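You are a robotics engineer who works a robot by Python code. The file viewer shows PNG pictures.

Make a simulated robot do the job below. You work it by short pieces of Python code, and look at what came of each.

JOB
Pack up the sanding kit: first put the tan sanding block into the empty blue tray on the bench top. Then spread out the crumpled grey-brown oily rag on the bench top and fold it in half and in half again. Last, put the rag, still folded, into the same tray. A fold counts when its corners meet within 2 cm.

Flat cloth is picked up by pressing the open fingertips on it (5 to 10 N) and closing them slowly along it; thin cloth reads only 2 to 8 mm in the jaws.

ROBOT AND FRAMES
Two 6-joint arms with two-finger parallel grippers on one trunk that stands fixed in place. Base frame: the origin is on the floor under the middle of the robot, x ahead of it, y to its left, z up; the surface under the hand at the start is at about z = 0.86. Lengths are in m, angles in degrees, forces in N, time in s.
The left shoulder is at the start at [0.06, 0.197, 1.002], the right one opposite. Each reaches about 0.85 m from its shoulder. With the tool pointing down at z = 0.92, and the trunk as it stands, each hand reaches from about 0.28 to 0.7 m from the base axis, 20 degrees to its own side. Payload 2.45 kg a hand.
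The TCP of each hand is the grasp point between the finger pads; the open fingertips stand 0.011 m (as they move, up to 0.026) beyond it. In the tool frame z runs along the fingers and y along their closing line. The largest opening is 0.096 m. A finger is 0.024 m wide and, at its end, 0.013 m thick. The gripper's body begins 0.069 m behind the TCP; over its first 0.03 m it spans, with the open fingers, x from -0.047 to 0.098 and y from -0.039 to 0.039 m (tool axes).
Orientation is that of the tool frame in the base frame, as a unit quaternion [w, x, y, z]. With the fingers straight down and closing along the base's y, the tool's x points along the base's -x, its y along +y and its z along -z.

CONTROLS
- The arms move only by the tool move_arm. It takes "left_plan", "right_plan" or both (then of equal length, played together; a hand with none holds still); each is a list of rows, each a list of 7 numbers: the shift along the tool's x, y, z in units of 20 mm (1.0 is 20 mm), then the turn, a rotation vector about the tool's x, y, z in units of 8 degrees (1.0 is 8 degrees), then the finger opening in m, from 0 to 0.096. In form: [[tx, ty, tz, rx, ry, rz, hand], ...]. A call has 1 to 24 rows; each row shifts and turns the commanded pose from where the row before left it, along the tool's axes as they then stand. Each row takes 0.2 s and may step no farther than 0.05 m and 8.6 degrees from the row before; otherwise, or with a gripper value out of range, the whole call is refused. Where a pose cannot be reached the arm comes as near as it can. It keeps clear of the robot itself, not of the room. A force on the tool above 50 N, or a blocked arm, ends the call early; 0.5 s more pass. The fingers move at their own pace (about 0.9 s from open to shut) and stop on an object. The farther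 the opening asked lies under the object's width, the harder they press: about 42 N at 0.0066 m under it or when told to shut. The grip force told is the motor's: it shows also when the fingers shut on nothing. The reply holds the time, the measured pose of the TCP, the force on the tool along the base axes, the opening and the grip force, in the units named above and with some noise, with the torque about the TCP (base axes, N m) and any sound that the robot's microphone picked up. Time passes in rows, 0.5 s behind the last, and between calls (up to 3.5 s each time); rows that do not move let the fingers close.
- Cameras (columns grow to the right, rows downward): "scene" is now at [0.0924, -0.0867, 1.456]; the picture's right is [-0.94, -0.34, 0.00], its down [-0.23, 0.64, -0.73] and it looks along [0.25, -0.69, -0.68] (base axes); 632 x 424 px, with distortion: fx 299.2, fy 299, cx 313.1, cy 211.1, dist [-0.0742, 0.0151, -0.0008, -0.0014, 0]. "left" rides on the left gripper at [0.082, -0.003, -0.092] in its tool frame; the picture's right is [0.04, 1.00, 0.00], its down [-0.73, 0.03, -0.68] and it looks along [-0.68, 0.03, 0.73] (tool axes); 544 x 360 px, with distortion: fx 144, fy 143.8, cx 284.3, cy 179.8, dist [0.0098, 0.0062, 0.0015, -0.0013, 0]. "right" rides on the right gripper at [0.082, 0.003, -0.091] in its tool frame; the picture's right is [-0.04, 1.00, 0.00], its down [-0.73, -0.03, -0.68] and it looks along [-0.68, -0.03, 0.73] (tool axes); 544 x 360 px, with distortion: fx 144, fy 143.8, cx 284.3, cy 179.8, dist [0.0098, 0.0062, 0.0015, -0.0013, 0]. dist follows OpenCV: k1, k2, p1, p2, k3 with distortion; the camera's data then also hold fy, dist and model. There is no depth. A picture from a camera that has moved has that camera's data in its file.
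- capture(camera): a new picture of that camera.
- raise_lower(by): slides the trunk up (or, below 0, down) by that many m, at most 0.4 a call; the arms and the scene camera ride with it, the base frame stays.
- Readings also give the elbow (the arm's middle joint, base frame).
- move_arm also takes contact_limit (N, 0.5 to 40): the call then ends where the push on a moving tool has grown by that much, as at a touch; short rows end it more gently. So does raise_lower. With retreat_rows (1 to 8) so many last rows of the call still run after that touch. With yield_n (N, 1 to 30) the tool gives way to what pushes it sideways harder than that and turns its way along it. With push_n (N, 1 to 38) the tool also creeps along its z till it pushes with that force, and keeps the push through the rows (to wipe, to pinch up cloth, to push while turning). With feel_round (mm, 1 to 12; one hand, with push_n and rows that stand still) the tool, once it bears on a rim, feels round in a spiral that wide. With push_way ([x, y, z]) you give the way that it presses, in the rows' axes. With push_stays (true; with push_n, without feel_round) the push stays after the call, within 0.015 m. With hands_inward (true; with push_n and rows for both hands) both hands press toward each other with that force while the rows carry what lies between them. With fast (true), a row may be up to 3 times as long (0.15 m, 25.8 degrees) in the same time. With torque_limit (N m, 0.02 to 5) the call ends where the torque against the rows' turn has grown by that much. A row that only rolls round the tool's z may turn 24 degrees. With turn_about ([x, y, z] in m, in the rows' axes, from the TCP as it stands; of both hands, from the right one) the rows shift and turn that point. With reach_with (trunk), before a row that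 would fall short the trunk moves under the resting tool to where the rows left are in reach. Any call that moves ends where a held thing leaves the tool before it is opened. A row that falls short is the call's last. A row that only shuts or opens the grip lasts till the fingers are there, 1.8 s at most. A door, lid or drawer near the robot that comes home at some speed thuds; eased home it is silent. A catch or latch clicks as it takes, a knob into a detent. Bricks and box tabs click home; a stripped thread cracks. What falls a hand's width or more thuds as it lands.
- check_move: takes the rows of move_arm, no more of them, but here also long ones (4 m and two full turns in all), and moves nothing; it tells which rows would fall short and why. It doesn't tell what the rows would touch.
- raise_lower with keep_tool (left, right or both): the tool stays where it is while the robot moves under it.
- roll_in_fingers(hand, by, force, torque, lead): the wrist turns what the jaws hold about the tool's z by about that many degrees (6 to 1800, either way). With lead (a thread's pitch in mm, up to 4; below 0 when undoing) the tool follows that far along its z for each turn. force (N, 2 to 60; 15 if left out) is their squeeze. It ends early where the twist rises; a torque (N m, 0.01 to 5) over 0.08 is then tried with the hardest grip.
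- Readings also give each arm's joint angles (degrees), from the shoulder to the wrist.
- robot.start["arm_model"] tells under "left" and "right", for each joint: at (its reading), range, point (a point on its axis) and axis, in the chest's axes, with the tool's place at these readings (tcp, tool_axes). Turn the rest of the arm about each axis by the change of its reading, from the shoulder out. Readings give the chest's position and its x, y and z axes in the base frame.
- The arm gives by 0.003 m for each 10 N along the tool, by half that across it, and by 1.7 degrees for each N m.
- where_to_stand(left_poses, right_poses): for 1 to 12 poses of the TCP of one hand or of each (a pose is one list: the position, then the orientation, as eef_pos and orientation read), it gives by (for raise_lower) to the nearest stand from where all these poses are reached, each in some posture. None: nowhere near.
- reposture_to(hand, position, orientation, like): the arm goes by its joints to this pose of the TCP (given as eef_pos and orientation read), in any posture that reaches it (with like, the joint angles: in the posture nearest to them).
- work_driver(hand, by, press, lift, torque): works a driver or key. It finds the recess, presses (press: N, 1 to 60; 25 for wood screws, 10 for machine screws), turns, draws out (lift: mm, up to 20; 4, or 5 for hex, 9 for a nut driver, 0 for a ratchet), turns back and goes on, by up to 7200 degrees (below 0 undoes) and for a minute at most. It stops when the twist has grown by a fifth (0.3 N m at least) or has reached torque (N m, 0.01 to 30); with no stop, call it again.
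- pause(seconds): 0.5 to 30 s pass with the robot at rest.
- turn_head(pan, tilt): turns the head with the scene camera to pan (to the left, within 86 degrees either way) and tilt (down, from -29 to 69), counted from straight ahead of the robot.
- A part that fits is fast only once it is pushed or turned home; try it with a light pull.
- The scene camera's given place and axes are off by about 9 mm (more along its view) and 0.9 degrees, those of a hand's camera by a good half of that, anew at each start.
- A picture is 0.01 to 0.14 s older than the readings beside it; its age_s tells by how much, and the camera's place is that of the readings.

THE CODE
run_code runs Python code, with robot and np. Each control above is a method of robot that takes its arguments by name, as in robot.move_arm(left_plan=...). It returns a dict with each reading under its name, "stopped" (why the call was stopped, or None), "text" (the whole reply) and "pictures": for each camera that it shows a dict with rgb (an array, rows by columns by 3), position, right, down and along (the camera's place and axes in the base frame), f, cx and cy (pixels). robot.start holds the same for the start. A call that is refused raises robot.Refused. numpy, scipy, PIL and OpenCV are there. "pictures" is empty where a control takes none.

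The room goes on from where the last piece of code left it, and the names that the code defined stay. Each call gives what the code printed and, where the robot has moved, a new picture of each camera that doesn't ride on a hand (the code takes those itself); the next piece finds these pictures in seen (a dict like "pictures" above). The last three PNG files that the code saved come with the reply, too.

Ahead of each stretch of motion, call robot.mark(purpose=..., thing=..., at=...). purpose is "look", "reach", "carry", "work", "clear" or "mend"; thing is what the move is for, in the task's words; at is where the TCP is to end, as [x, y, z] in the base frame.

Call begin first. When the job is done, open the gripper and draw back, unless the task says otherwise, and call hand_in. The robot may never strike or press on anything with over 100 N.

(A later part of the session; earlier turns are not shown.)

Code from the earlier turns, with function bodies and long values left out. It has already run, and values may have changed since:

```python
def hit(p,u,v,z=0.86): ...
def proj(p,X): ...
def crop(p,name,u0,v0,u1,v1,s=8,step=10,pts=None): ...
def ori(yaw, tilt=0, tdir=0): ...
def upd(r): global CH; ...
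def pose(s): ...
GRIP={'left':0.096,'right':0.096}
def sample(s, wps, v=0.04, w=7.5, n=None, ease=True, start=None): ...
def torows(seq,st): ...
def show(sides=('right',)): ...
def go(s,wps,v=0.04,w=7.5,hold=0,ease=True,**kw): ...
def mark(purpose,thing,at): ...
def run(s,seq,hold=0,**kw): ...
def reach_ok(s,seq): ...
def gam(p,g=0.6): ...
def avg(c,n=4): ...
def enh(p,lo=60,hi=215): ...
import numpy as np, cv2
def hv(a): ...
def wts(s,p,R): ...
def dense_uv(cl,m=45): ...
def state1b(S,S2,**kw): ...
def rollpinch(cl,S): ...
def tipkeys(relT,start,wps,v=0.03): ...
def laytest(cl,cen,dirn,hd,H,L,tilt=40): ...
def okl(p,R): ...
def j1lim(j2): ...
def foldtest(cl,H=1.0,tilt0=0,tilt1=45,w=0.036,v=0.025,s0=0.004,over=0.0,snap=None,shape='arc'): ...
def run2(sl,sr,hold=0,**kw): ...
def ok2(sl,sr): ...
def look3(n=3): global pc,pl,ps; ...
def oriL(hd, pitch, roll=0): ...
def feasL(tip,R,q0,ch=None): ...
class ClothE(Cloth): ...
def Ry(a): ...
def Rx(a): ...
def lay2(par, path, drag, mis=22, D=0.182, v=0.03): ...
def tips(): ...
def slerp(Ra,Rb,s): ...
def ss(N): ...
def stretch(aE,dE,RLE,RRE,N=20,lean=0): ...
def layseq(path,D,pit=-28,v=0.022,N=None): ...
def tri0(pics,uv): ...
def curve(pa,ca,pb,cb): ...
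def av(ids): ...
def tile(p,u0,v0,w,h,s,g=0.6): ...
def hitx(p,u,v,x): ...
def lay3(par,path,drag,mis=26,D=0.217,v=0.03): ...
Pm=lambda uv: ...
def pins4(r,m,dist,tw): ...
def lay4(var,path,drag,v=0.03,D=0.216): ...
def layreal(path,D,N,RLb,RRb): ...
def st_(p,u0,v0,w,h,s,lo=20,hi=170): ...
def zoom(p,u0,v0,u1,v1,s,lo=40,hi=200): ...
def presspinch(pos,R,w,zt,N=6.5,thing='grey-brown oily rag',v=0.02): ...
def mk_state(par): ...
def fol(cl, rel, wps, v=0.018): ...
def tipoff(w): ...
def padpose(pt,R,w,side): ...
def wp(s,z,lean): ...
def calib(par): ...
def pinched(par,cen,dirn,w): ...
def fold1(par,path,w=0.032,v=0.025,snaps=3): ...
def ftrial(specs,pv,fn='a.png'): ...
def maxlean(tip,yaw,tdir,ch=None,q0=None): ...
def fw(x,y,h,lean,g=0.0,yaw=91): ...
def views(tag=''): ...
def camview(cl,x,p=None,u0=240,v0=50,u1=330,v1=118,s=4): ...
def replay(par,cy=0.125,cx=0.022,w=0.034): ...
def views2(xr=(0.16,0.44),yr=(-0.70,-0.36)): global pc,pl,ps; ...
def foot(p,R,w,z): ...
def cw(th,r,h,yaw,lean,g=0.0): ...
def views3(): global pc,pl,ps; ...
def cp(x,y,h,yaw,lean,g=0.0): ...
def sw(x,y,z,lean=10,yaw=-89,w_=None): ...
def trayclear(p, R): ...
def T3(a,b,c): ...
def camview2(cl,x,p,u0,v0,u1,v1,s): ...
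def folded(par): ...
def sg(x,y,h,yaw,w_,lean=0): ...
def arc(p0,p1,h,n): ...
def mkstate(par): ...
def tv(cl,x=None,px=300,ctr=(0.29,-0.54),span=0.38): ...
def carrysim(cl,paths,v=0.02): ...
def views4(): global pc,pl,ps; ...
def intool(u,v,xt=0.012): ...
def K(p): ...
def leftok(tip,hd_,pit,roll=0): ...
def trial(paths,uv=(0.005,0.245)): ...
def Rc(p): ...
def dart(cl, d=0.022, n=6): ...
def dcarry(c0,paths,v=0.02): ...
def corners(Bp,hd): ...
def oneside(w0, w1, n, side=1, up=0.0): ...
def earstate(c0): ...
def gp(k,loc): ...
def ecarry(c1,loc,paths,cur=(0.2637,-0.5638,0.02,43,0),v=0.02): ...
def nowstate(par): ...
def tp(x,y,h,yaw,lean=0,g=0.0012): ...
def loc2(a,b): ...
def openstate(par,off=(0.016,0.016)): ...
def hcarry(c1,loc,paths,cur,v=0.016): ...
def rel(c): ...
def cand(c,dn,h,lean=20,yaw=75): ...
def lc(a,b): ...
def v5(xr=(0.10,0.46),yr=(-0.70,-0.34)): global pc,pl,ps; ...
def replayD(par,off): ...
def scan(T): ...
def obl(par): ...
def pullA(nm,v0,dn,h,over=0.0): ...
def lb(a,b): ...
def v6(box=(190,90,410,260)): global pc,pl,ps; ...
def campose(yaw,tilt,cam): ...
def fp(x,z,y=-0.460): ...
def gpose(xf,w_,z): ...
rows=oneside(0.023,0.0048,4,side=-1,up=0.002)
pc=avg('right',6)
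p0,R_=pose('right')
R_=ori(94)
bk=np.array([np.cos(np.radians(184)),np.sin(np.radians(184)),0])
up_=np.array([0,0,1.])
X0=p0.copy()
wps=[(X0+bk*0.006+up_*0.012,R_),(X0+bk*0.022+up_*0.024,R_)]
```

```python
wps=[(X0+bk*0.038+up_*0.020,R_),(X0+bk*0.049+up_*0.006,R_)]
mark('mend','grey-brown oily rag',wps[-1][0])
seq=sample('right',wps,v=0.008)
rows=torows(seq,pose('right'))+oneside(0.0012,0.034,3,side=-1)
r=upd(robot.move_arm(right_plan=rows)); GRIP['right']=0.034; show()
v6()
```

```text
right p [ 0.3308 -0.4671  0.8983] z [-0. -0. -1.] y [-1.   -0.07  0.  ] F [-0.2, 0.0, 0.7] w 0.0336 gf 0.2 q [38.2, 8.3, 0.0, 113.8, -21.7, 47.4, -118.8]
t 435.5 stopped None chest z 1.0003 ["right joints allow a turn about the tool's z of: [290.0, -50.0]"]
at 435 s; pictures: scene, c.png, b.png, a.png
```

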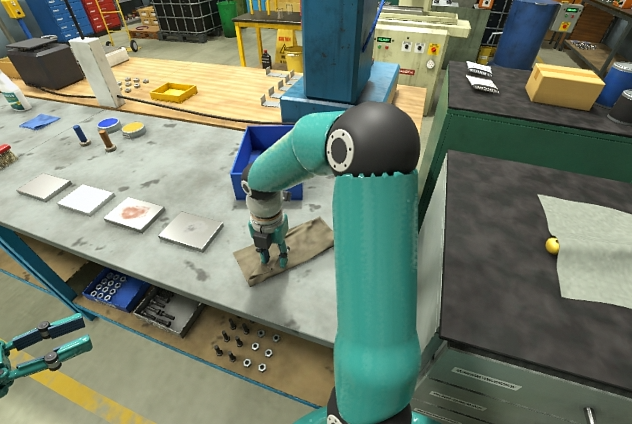

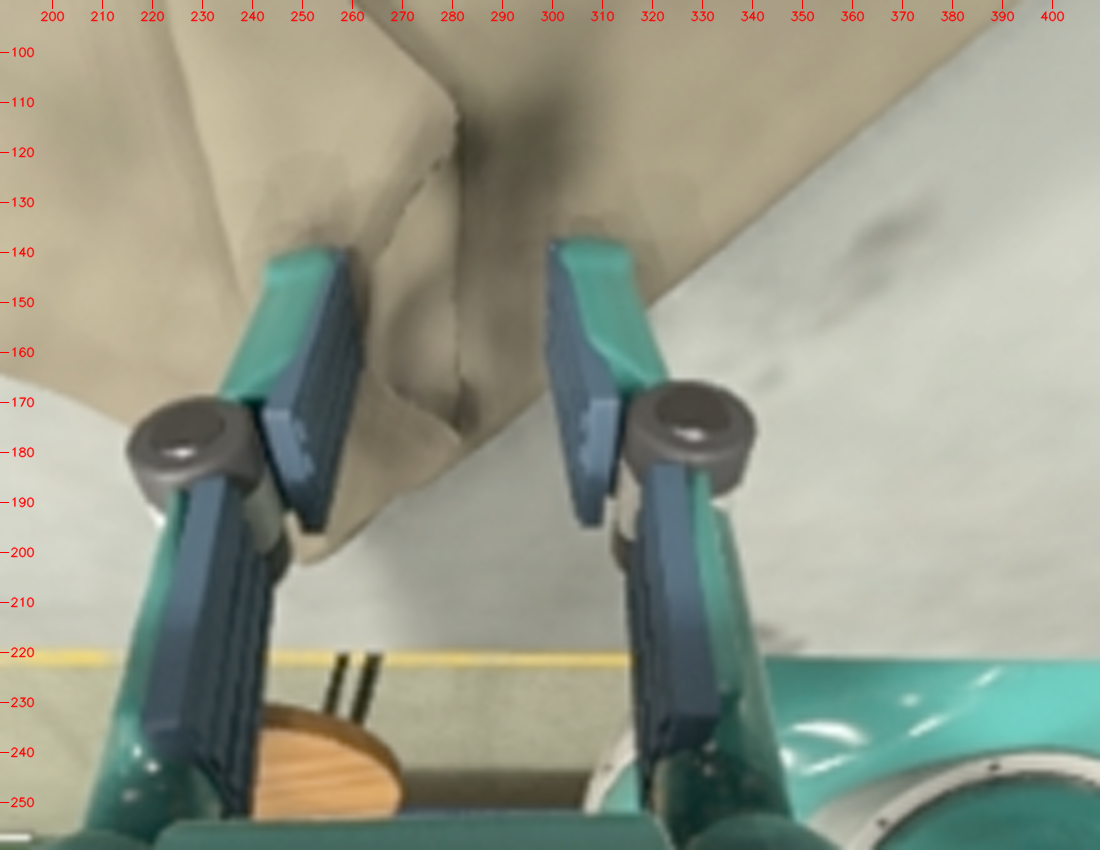

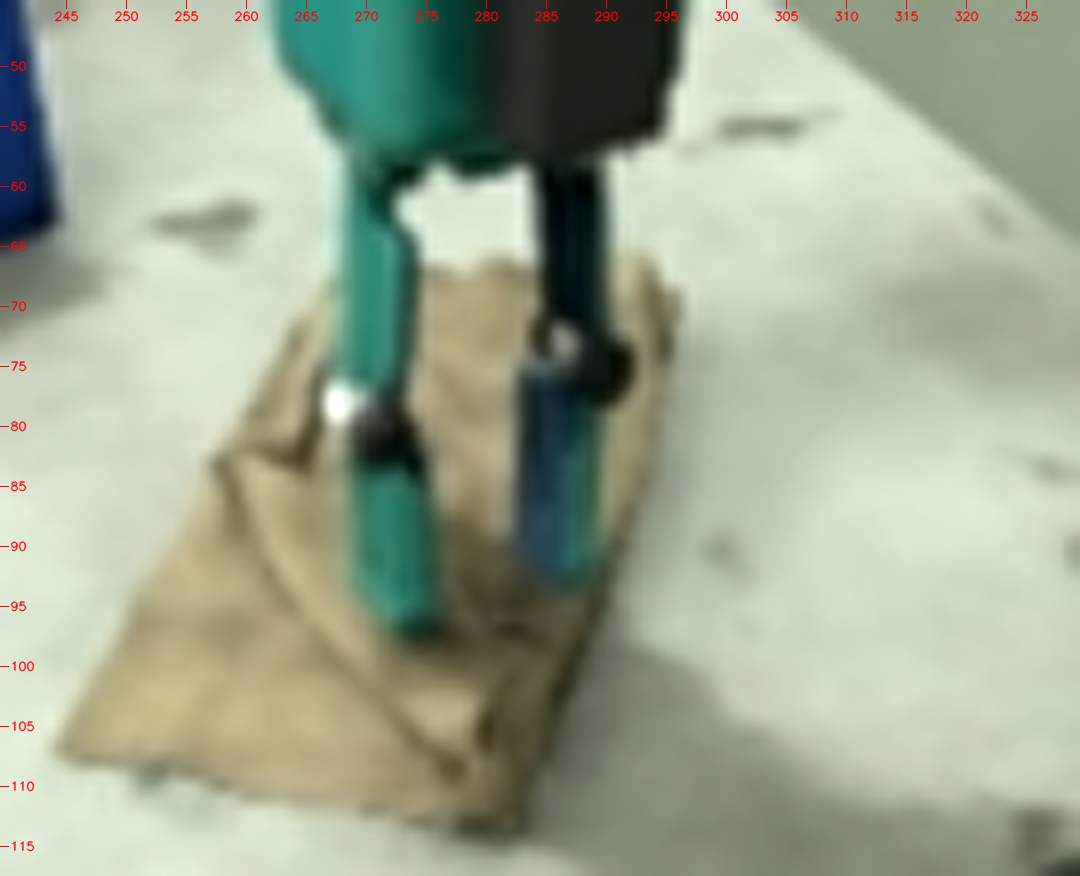

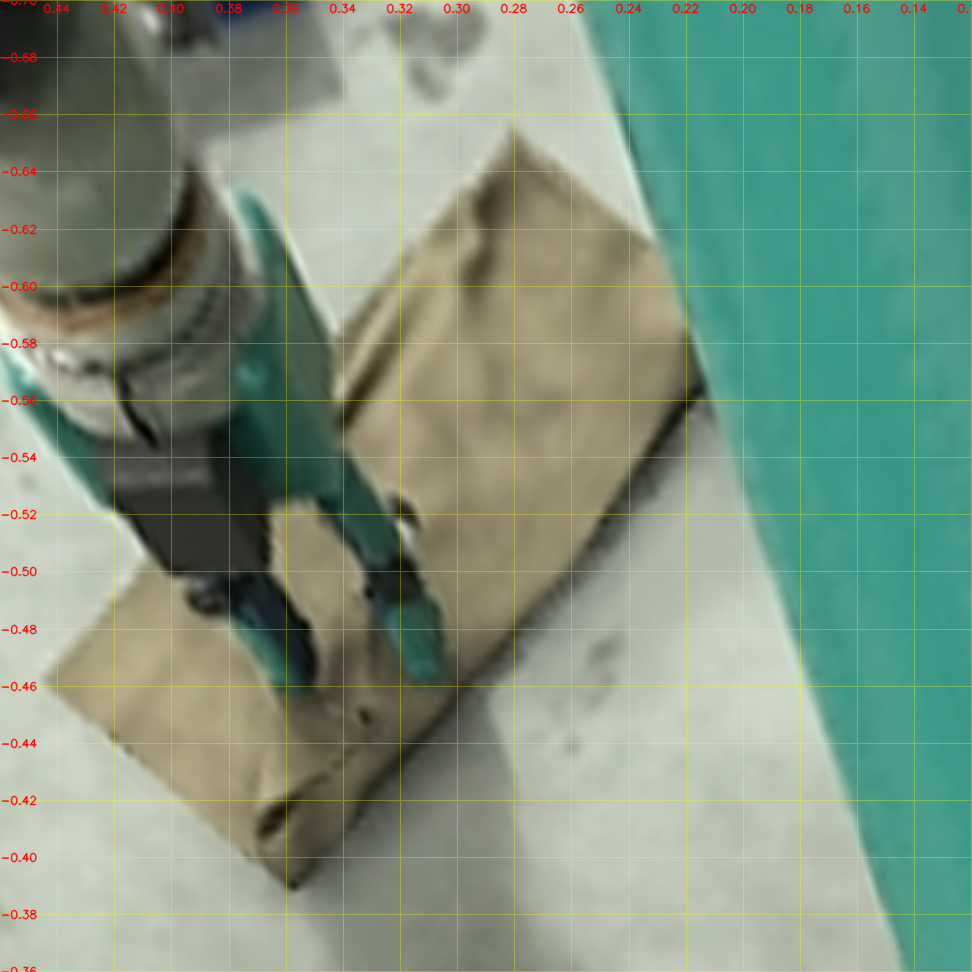

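```python
pc=avg('right',12)
crop(enh(pc,60,170),'a.png',235,90,325,205,9,10)
pl=avg('left',12); crop(enh(pl,50,190),'b.png',255,80,295,115,24,5)
for uv in [(281,112),(281,178),(266,140),(267,165),(262,150),(281,145)]:
    print(uv,[hit(pc,*uv,z).round(4).tolist() for z in (0.869,0.874)])
p,R=pose('right')
for s_ in (-1,1):
    c=p+R[:,2]*tipoff(0.034)+R[:,1]*s_*0.017
    print(c.round(4),proj(pc,[c+R[:,0]*0.012,c,c-R[:,0]*0.012]).round(1).tolist())
```

```text
(281, 112) [[0.33, -0.4975, 0.869], [0.3301, -0.499, 0.874]]
(281, 178) [[0.3289, -0.431, 0.869], [0.329, -0.4354, 0.874]]
(266, 140) [[0.3425, -0.4744, 0.869], [0.342, -0.4769, 0.874]]
(267, 165) [[0.3429, -0.4478, 0.869], [0.3424, -0.4515, 0.874]]
(262, 150) [[0.3466, -0.4645, 0.869], [0.3459, -0.4675, 0.874]]
(281, 145) [[0.3296, -0.47, 0.869], [0.3296, -0.4727, 0.874]]
[ 0.3477 -0.4659  0.8739] [[257.8, 138.7], [260.0, 151.5], [262.0, 162.7]]
[ 0.3138 -0.4683  0.8739] [[299.6, 137.0], [299.2, 149.9], [298.8, 161.3]]
at 435 s; pictures: a.png, b.png
```

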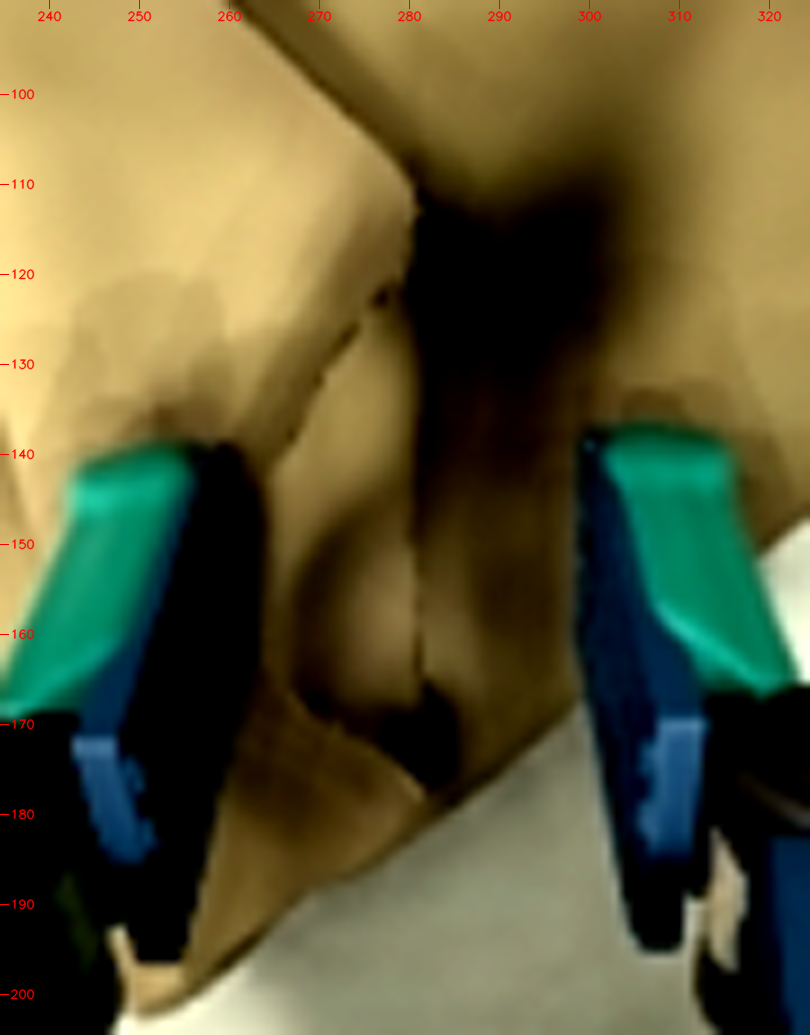

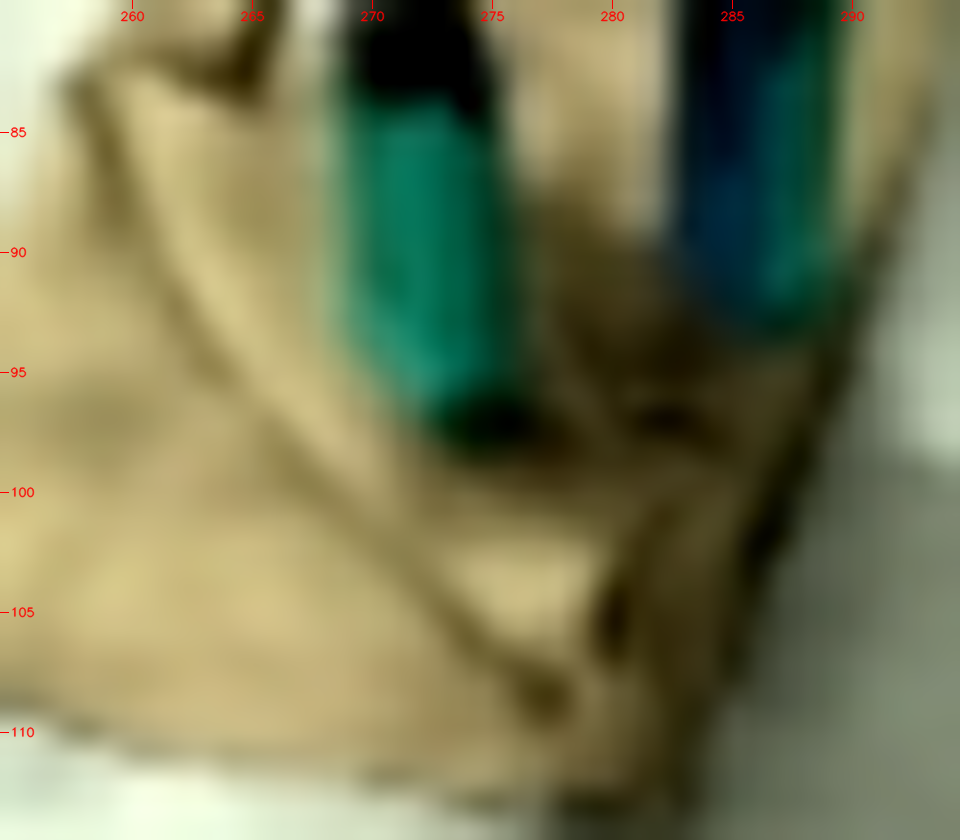

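```python
p,R=pose('right')
tg=p-bk*0.013+up_*0.009
mark('mend','grey-brown oily rag',tg)
go('right',[(p-bk*0.002+up_*0.008,R_,0.038),(tg,R_,0.044)],v=0.008)
v6()
pc=avg('right',12)
crop(enh(pc,60,170),'a.png',235,80,335,205,8,10)
```

```text
right p [ 0.343  -0.4665  0.9067] z [-0.01 -0.   -1.  ] y [-1.   -0.07  0.01] F [0.6, -0.2, -0.7] w 0.0439 gf 0.1 q [36.3, 9.0, 0.0, 111.0, -21.5, 50.0, -117.8]
t 436.6 stopped None chest z 1.0003 ["right joints allow a turn about the tool's z of: [290.0, -50.0]"]
at 437 s; pictures: scene, c.png, b.png, a.png
```

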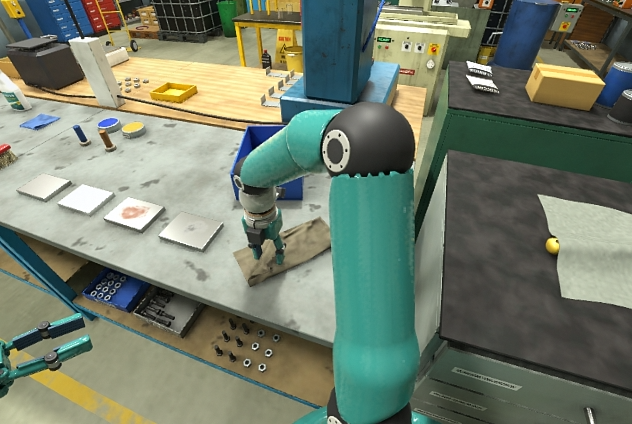

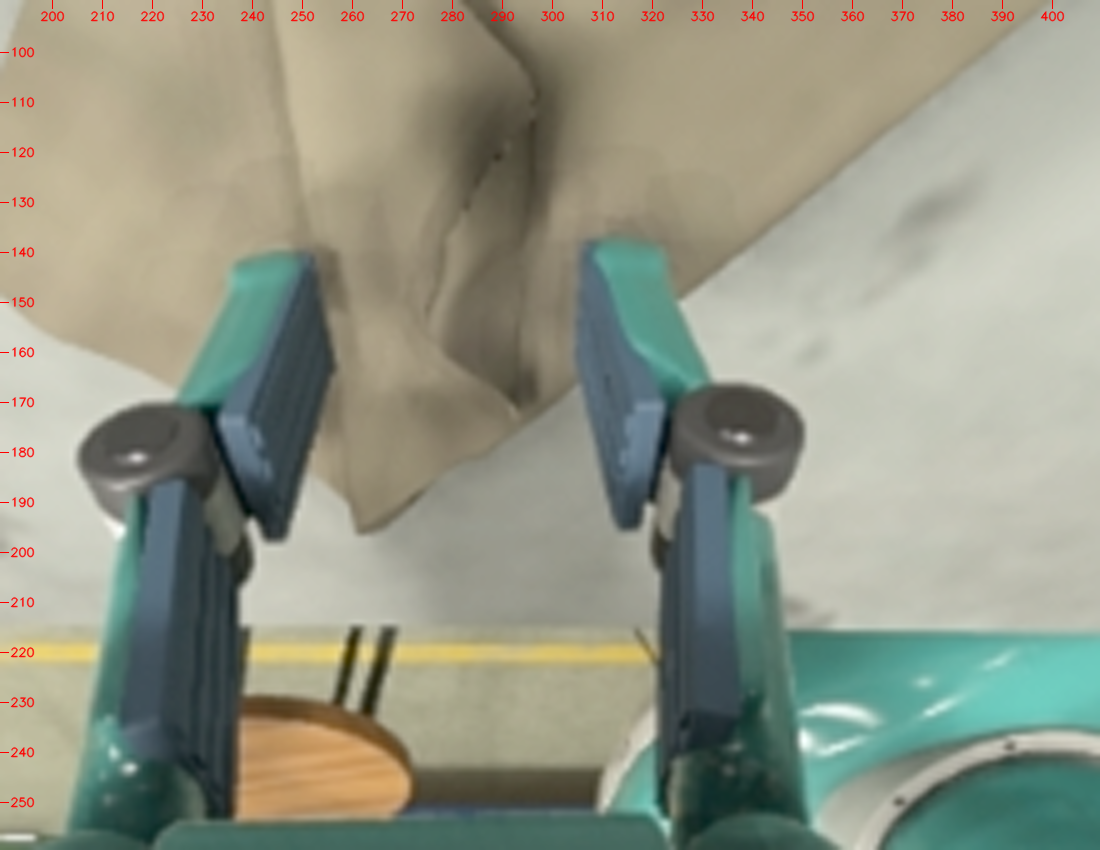

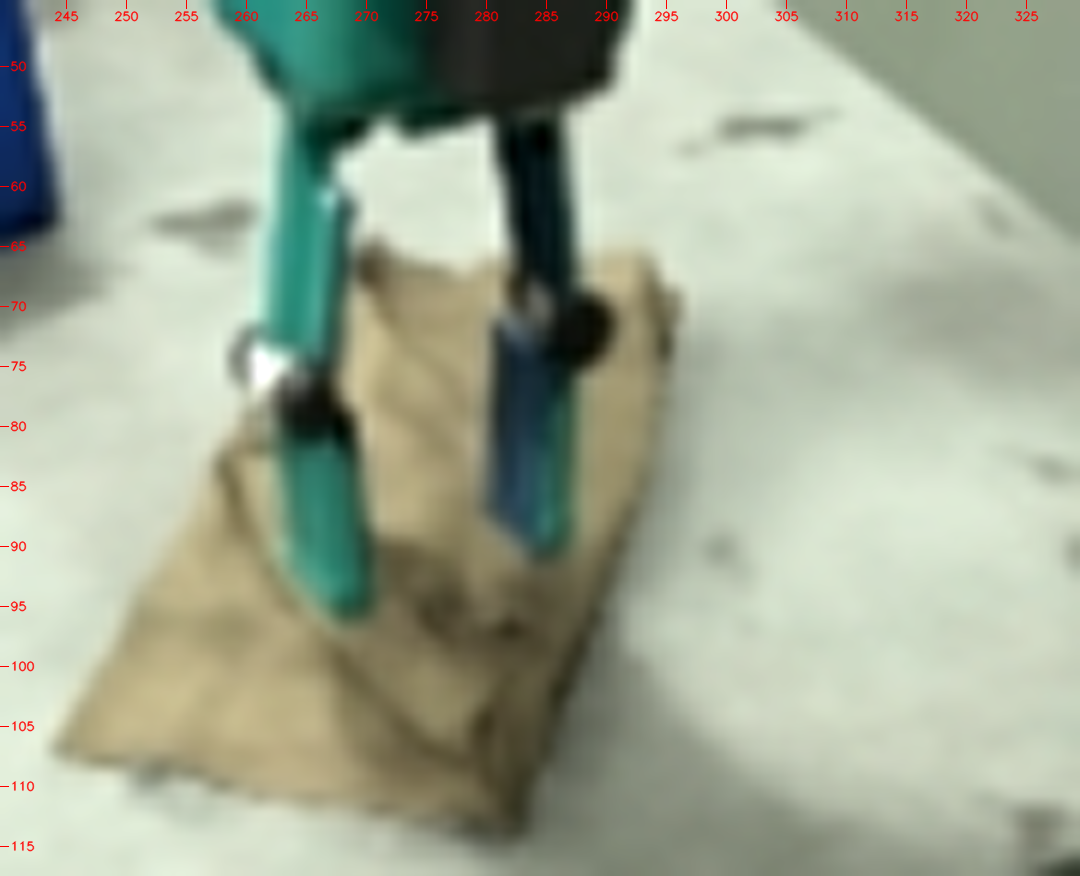

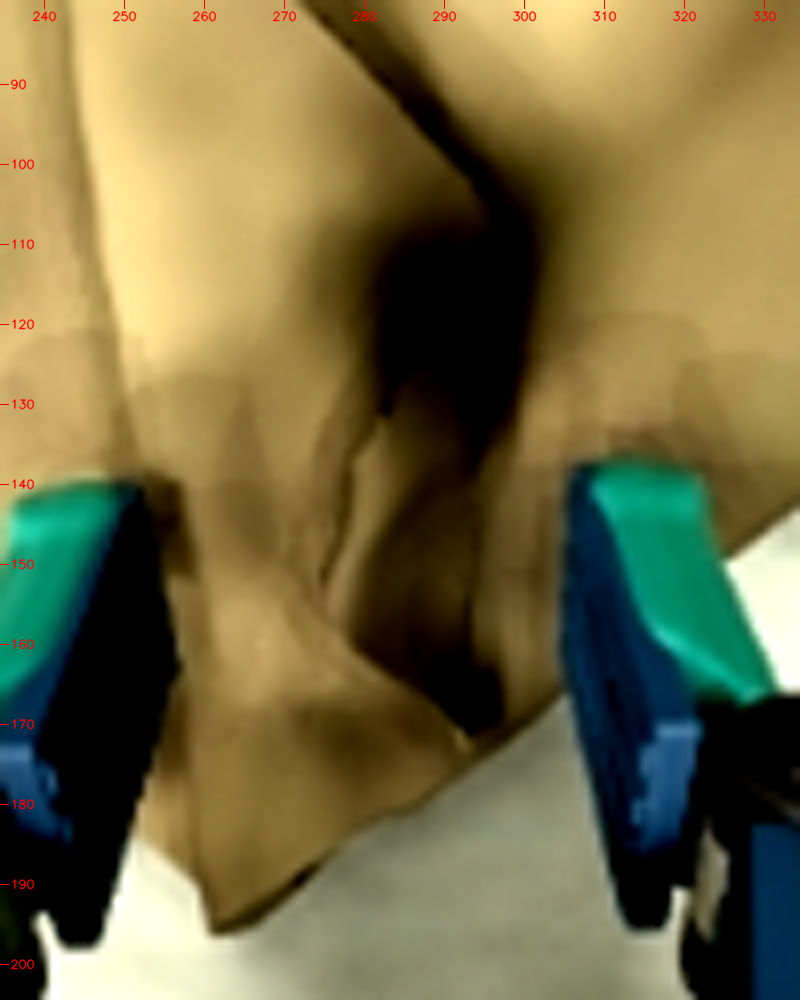

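```python
pcB=avg('right',24)
def locn(p,sig=6,k=2.5):
    im=np.asarray(p['rgb']).astype(float).mean(2)
    L=np.log(im+5); b=cv2.GaussianBlur(L,(0,0),sig)
    o=np.clip(128+255*k*(L-b),0,255).astype(np.uint8)
    q=dict(p); q['rgb']=np.dstack([o]*3); return q
crop(locn(pcB,4,3),'a.png',245,90,320,200,10,10)
crop(gam(enh(pcB,30,180),0.7),'b.png',245,90,320,200,10,10)
ps=avg('scene',10); crop(gam(enh(ps,30,200),0.8),'c.png',235,240,295,290,18,5)
```

```text
at 437 s; pictures: a.png, b.png, c.png
```

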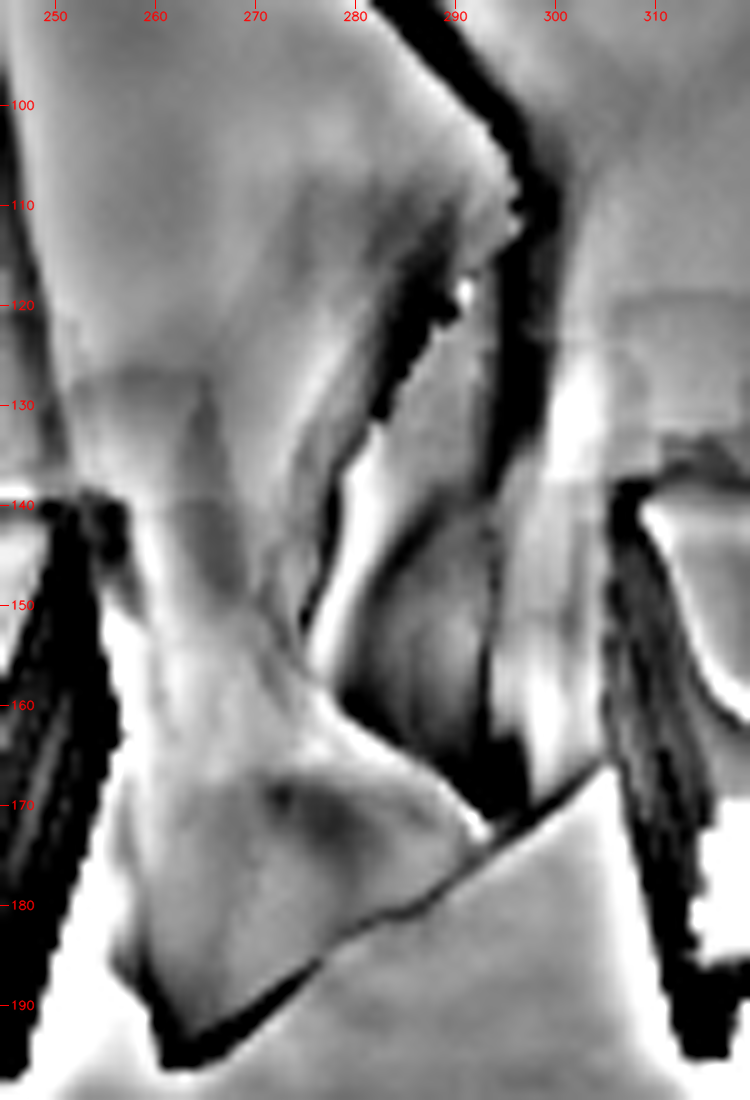

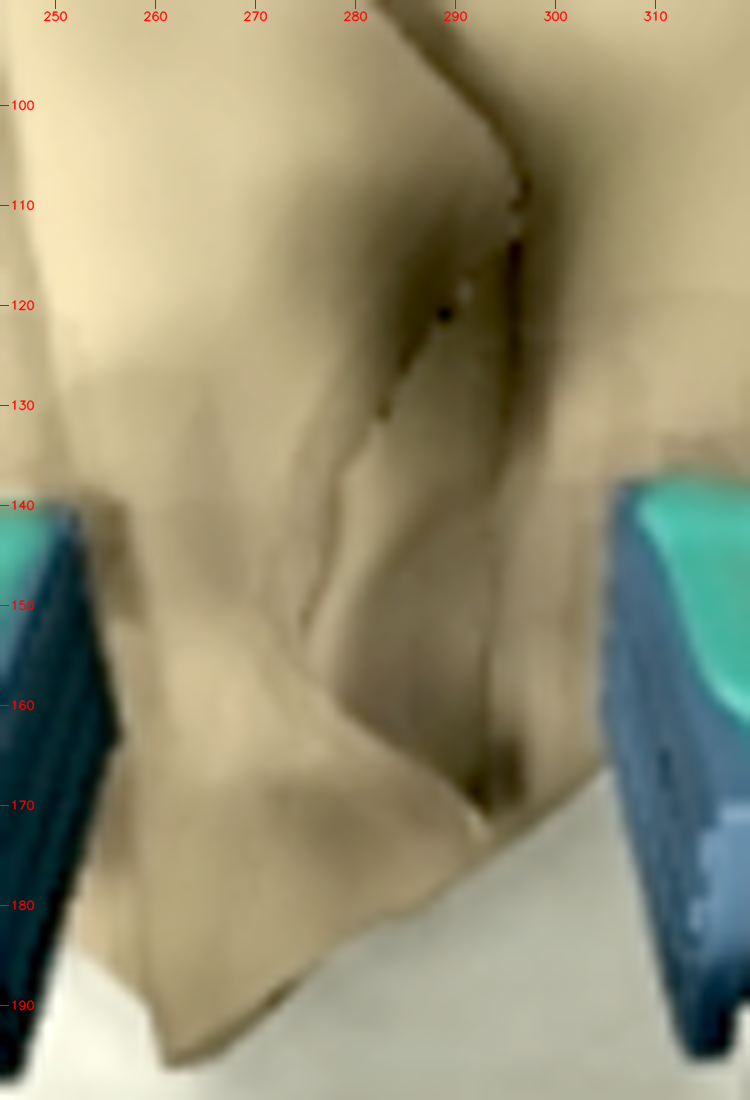

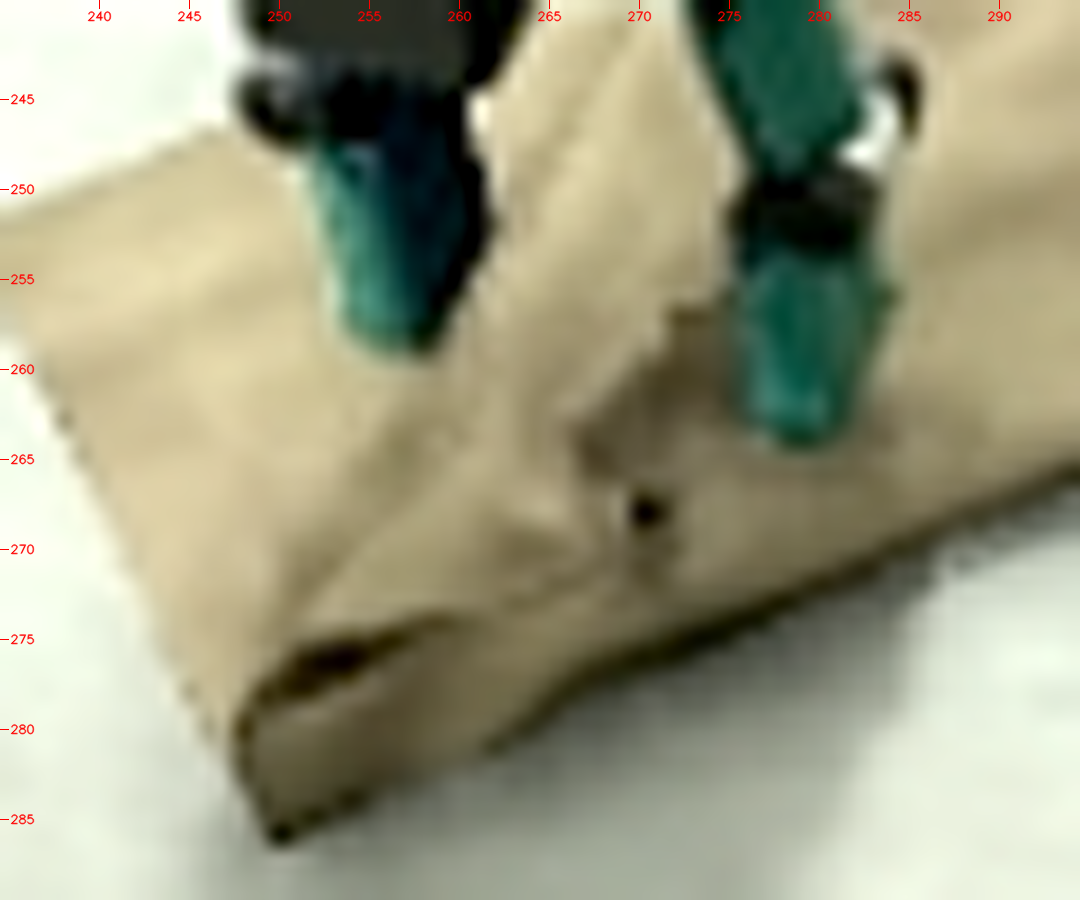

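```python
pc=pcB; pl=avg('left',16)
crop(gam(enh(pl,40,190),0.9),'a.png',258,82,292,112,28,2)
print('tip',T3((276,155),(266.5,264),None))
print('near end',T3((293,172),(270.5,270),None),T3((295,167),(270.5,268),(282,97)))
print('far end',T3((297,108),(274,252),None))
print('C',T3((190,150),(233,252),(244,107)))
for z in (0.868,0.875,0.882,0.889):
    X=hit(pc,276,155,z); print(z,X.round(4),proj(ps,X).round(1),proj(pl,X).round(1))
p,R=pose('right')
for s_ in (-1,1):
    c=p+R[:,2]*tipoff(0.044)+R[:,1]*s_*0.0285-R[:,0]*0.012
    print(c.round(4),proj(ps,c).round(1),proj(pl,c).round(1))
```

```text
tip ([0.347, -0.453, 0.869], np.float64(0.0008))
near end ([0.328, -0.437, 0.875], np.float64(0.0013)) ([0.33, -0.444, 0.875], np.float64(0.0025))
far end ([0.337, -0.494, 0.87], np.float64(0.0072))
C ([0.44, -0.457, 0.865], np.float64(0.0081))
0.868 [ 0.3475 -0.4526  0.868 ] [[265.7 264.2]] [[276.2  99.2]]
0.875 [ 0.3473 -0.4571  0.875 ] [[266.3 261. ]] [[275.6  96.1]]
0.882 [ 0.3471 -0.4616  0.882 ] [[266.8 257.8]] [[274.9  92.8]]
0.889 [ 0.3469 -0.4661  0.889 ] [[267.4 254.6]] [[274.3  89.6]]
[ 0.3704 -0.4526  0.8829] [[256.2 257.9]] [[269.   96.1]]
[ 0.3135 -0.4565  0.8834] [[278.9 262.9]] [[285.8  90.7]]
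at 437 s; pictures: a.png
```

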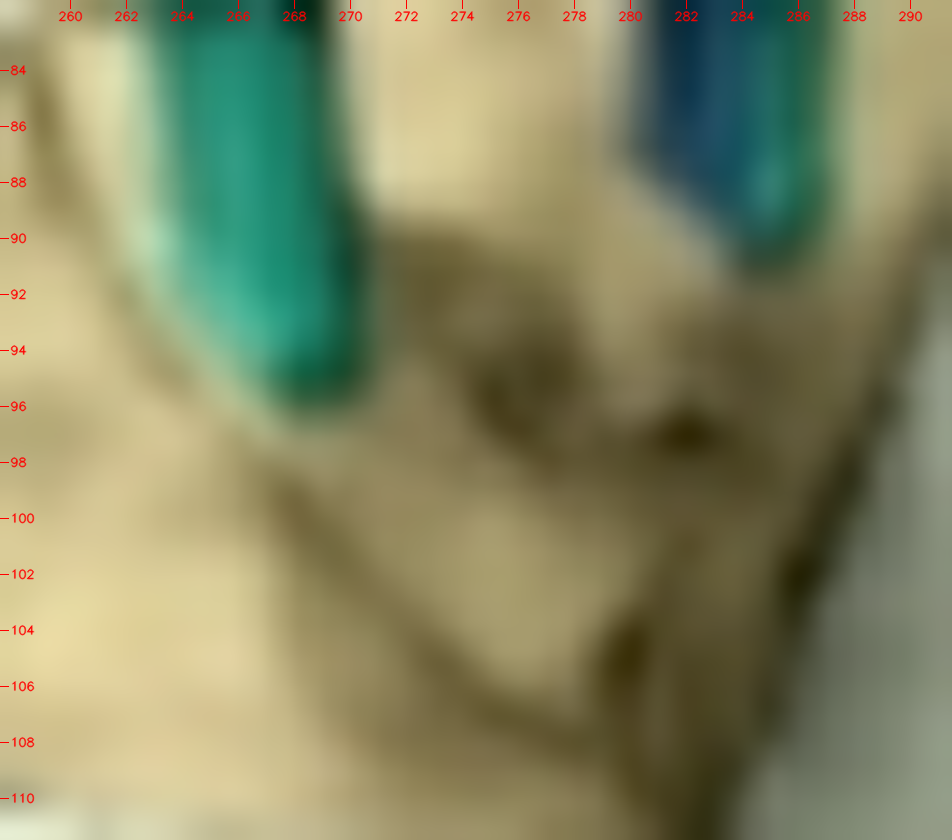

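```python
def fp(x,y,z,w,R=None):
    R=R_ if R is None else R
    return (padpose([x,y,z],R,w,-1),R,w)
wps=[fp(0.358,-0.462,0.8735,0.044),fp(0.352,-0.4625,0.8718,0.040),fp(0.341,-0.463,0.8722,0.032)]
mark('mend','grey-brown oily rag',wps[-1][0])
go('right',wps,v=0.005)
pc=avg('right',12)
crop(gam(enh(pc,30,180),0.7),'a.png',235,90,325,200,9,10)
pl=avg('left',10); crop(gam(enh(pl,40,190),0.9),'b.png',240,60,300,118,16,5)
```

```text
right p [ 0.325  -0.4642  0.8985] z [ 0.01 -0.   -1.  ] y [-1.   -0.07 -0.01] F [0.0, -0.1, 0.1] w 0.032 gf 0.1 q [38.4, 7.4, 0.0, 115.4, -21.7, 46.0, -118.9]
t 438.1 stopped None chest z 1.0003 ["right joints allow a turn about the tool's z of: [290.0, -50.0]"]
at 438 s; pictures: scene, a.png, b.png
```

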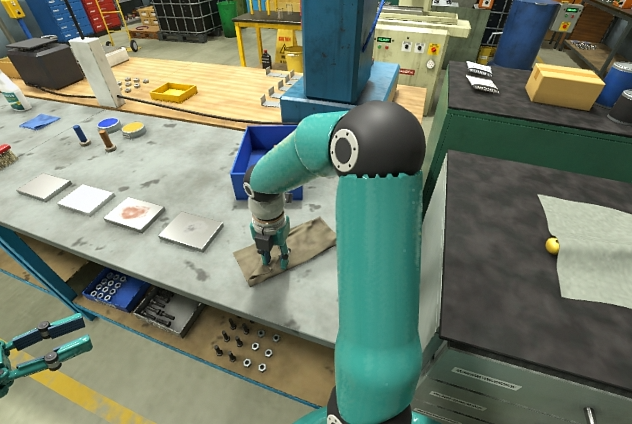

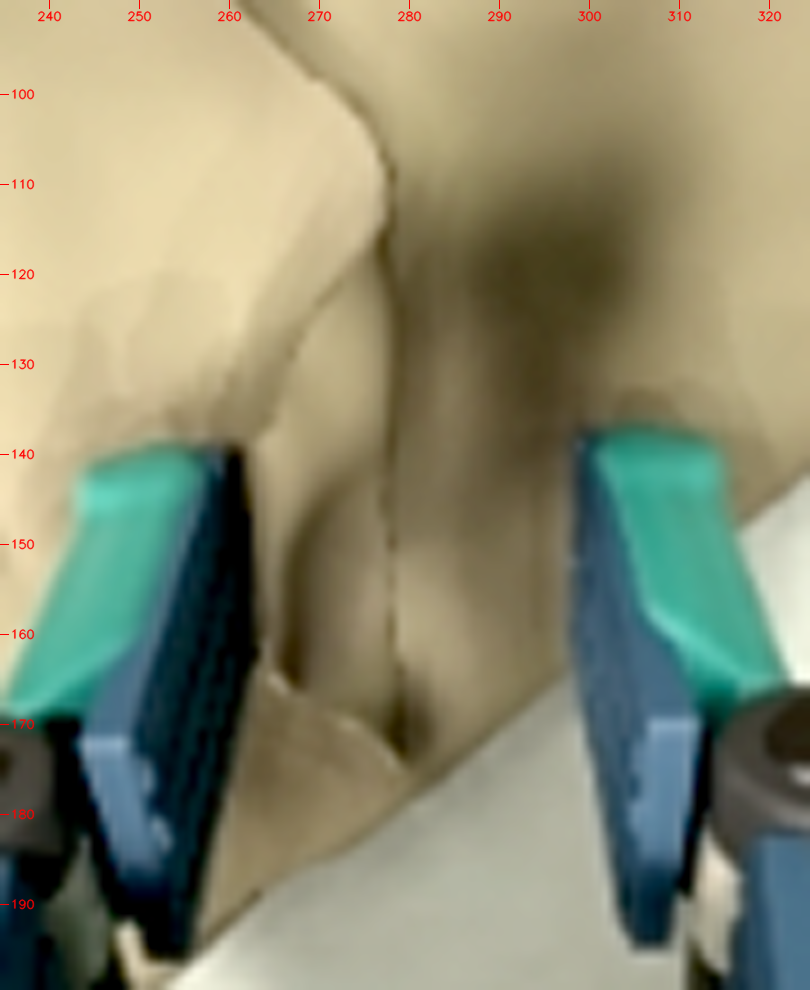

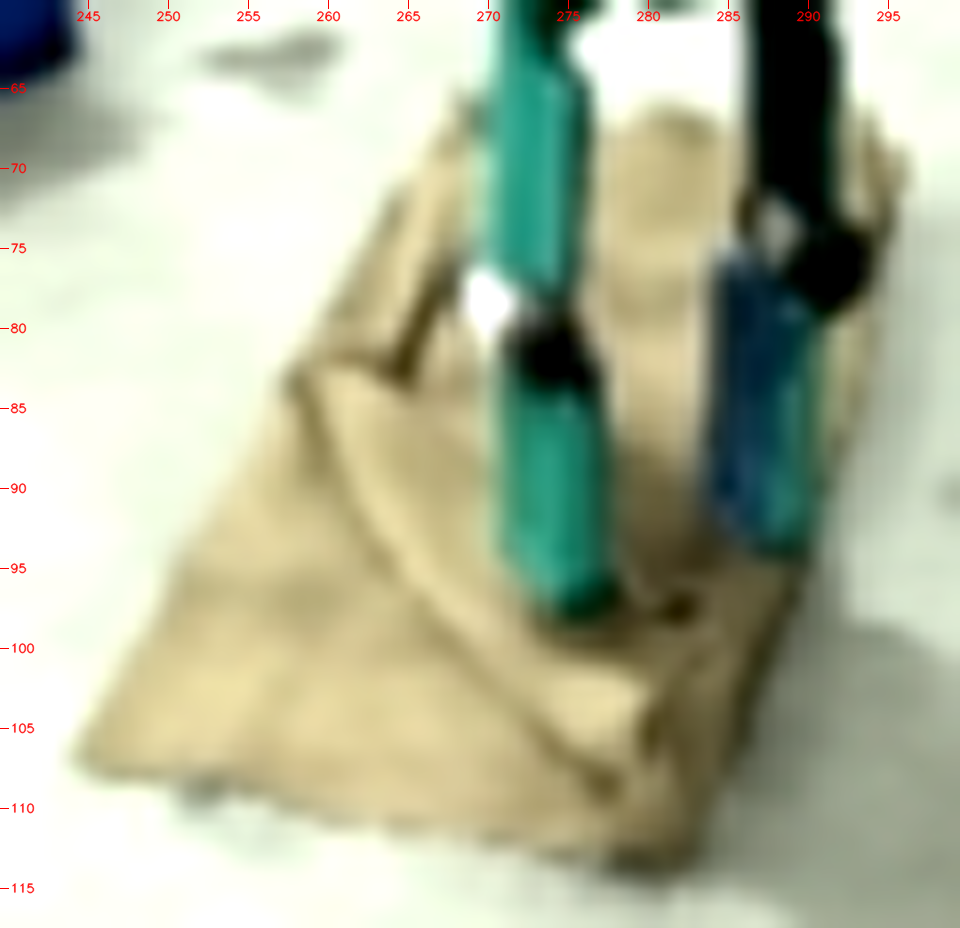

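```python
PL=np.array([0.334,-0.464,0.873])
def cp(yaw,tilt,d,h):
    cam=PL-d*np.array([np.cos(np.radians(yaw)),np.sin(np.radians(yaw)),0])+np.array([0,0,h])
    return campose(yaw,tilt,cam)
p,R=pose('right')
for yaw,tilt,d,h in [(50,30,0.04,0.07),(10,30,0.04,0.07),(10,35,0.04,0.058),(-20,35,0.04,0.058),(-40,38,0.04,0.052),(94,35,0.04,0.058),(130,35,0.04,0.058)]:
    q,Rq=cp(yaw,tilt,d,h); tipz=(q+Rq[:,2]*0.022)[2]-0.012*np.sin(np.radians(tilt))
    seq=sample('right',[(p+up_*0.02,None,0.04),(q,Rq,0.06)],v=0.03)
    print(yaw,tilt,q.round(3),round(tipz,4),len(seq),reach_ok('right',seq))
```

```text
50 30 [ 0.385 -0.407  0.905] 0.8801 10 True
10 30 [ 0.41  -0.454  0.905] 0.8801 14 True
10 35 [ 0.413 -0.453  0.903] 0.8786 15 True
-20 35 [ 0.408 -0.494  0.903] 0.8786 18 True
CHECK right hand would fall short: row 18, 19 (row 18: the arm can't take that pose from this posture; short by 0.007 m and 6.0 degrees; another posture of the arm reaches the last pose; with reach_with the robot looks for a place from which the rows are in reach)
-40 38 [ 0.394 -0.518  0.904] 0.8791 21 False
94 35 [ 0.331 -0.385  0.903] 0.8786 7 True
130 35 [ 0.285 -0.401  0.903] 0.8786 9 True
at 438 s; pictures: scene
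```

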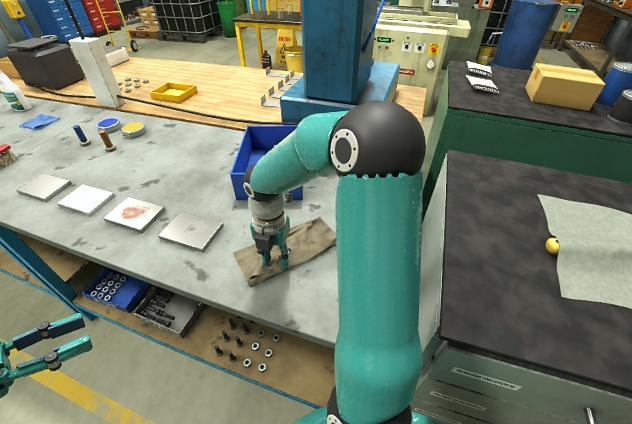

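```python
p,R=pose('right')
q1,R1=cp(60,33,0.035,0.066)
mark('look','grey-brown oily rag',q1)
go('right',[(p+up_*0.02-bk*0.006,None,0.04),(q1,R1,0.045)],v=0.025)
pA=avg('right',12)
uv=proj(pA,PL)[0]; print(uv)
u0,v0=int(uv[0])-100,max(0,int(uv[1])-80)
crop(gam(enh(pA,30,190),0.75),'a.png',u0,v0,u0+200,v0+170,5,20)
```

```text
right p [ 0.379  -0.394   0.9054] z [ 0.27  0.47 -0.84] y [-0.87  0.5   0.  ] F [-0.3, -1.0, 0.3] w 0.0446 gf 0.1 q [44.3, 12.2, 0.0, 112.1, 22.3, 52.8, -120.1]
t 440.3 stopped None chest z 1.0003 ["right joints allow a turn about the tool's z of: [290.0, -50.0]"]
[274.18951304 -89.14578978]
at 440 s; pictures: scene, a.png
```

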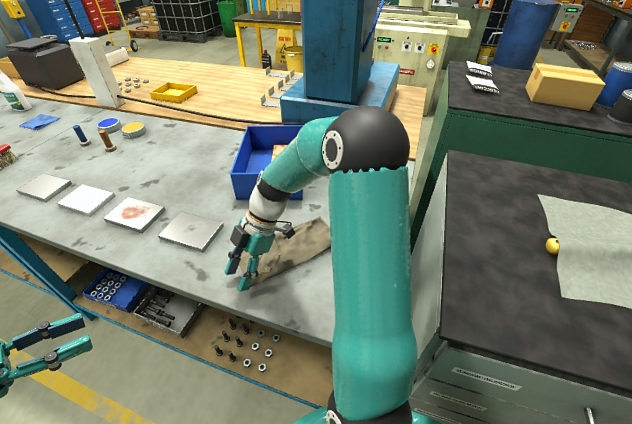

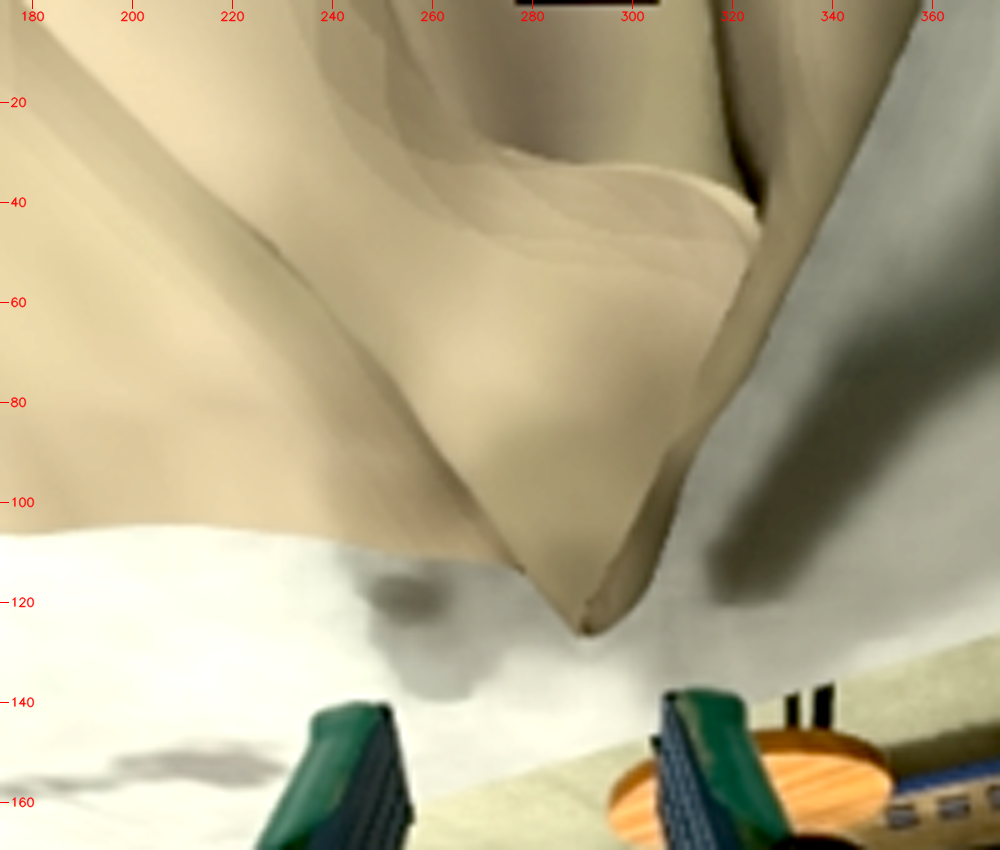

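```python
p,R=pose('right')
print(np.array(pA['position']).round(4),np.array(pA['along']).round(3), R.T@(np.array(pA['position'])-p), R.T@np.array(pA['along']), R.T@np.array(pA['down']))
print(PL, pA['f'],pA['cx'],pA['cy'])
```

```text
[ 0.3243 -0.4801  0.9407] [ 0.499  0.83  -0.249] [ 0.06628935  0.00446723 -0.08509025] [-0.67669869 -0.01772421  0.73604669] [-0.73529559 -0.03488458 -0.67684818]
[ 0.334 -0.464  0.873] 144.0 284.3 179.8
at 440 s; pictures: none, as the robot has not moved
```

```python
CAMT=np.array([0.0663,0.0045,-0.0851])
def cp2(yaw,tilt,d,h,PL_=None):
    PL_=PL if PL_ is None else PL_
    cam=PL_-d*np.array([np.cos(np.radians(yaw)),np.sin(np.radians(yaw)),0])+np.array([0,0,h])
    R=ori(yaw,tilt,yaw); return cam-R@CAMT,R
q2,R2=cp2(25,33,0.05,0.064)
print(q2,(q2+R2[:,2]*0.024)[2]-0.012*np.sin(np.radians(33)))
mark('look','grey-brown oily rag',q2)
seq=sample('right',[(q2,R2,0.045)],v=0.025)
if reach_ok('right',seq): run('right',seq)
pB=avg('right',12)
uv=proj(pB,PL)[0]; print(uv)
u0,v0=int(uv[0])-110,max(0,int(uv[1])-70)
crop(gam(enh(pB,30,190),0.75),'a.png',u0,v0,u0+220,v0+150,5,20)
```

```text
[ 0.38298686 -0.44612225  0.9017387 ] 0.8750749406384704
right p [ 0.3834 -0.4451  0.9025] z [ 0.5   0.23 -0.84] y [-0.42  0.91 -0.  ] F [-0.6, 0.2, 0.0] w 0.0446 gf 0.1 q [49.7, 7.5, 0.0, 119.5, 35.6, 34.7, -106.2]
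t 442.1 stopped None chest z 1.0003 ["right joints allow a turn about the tool's z of: [280.0, -60.0]"]
[278.45909897  64.59399061]
at 442 s; pictures: scene, a.png
```

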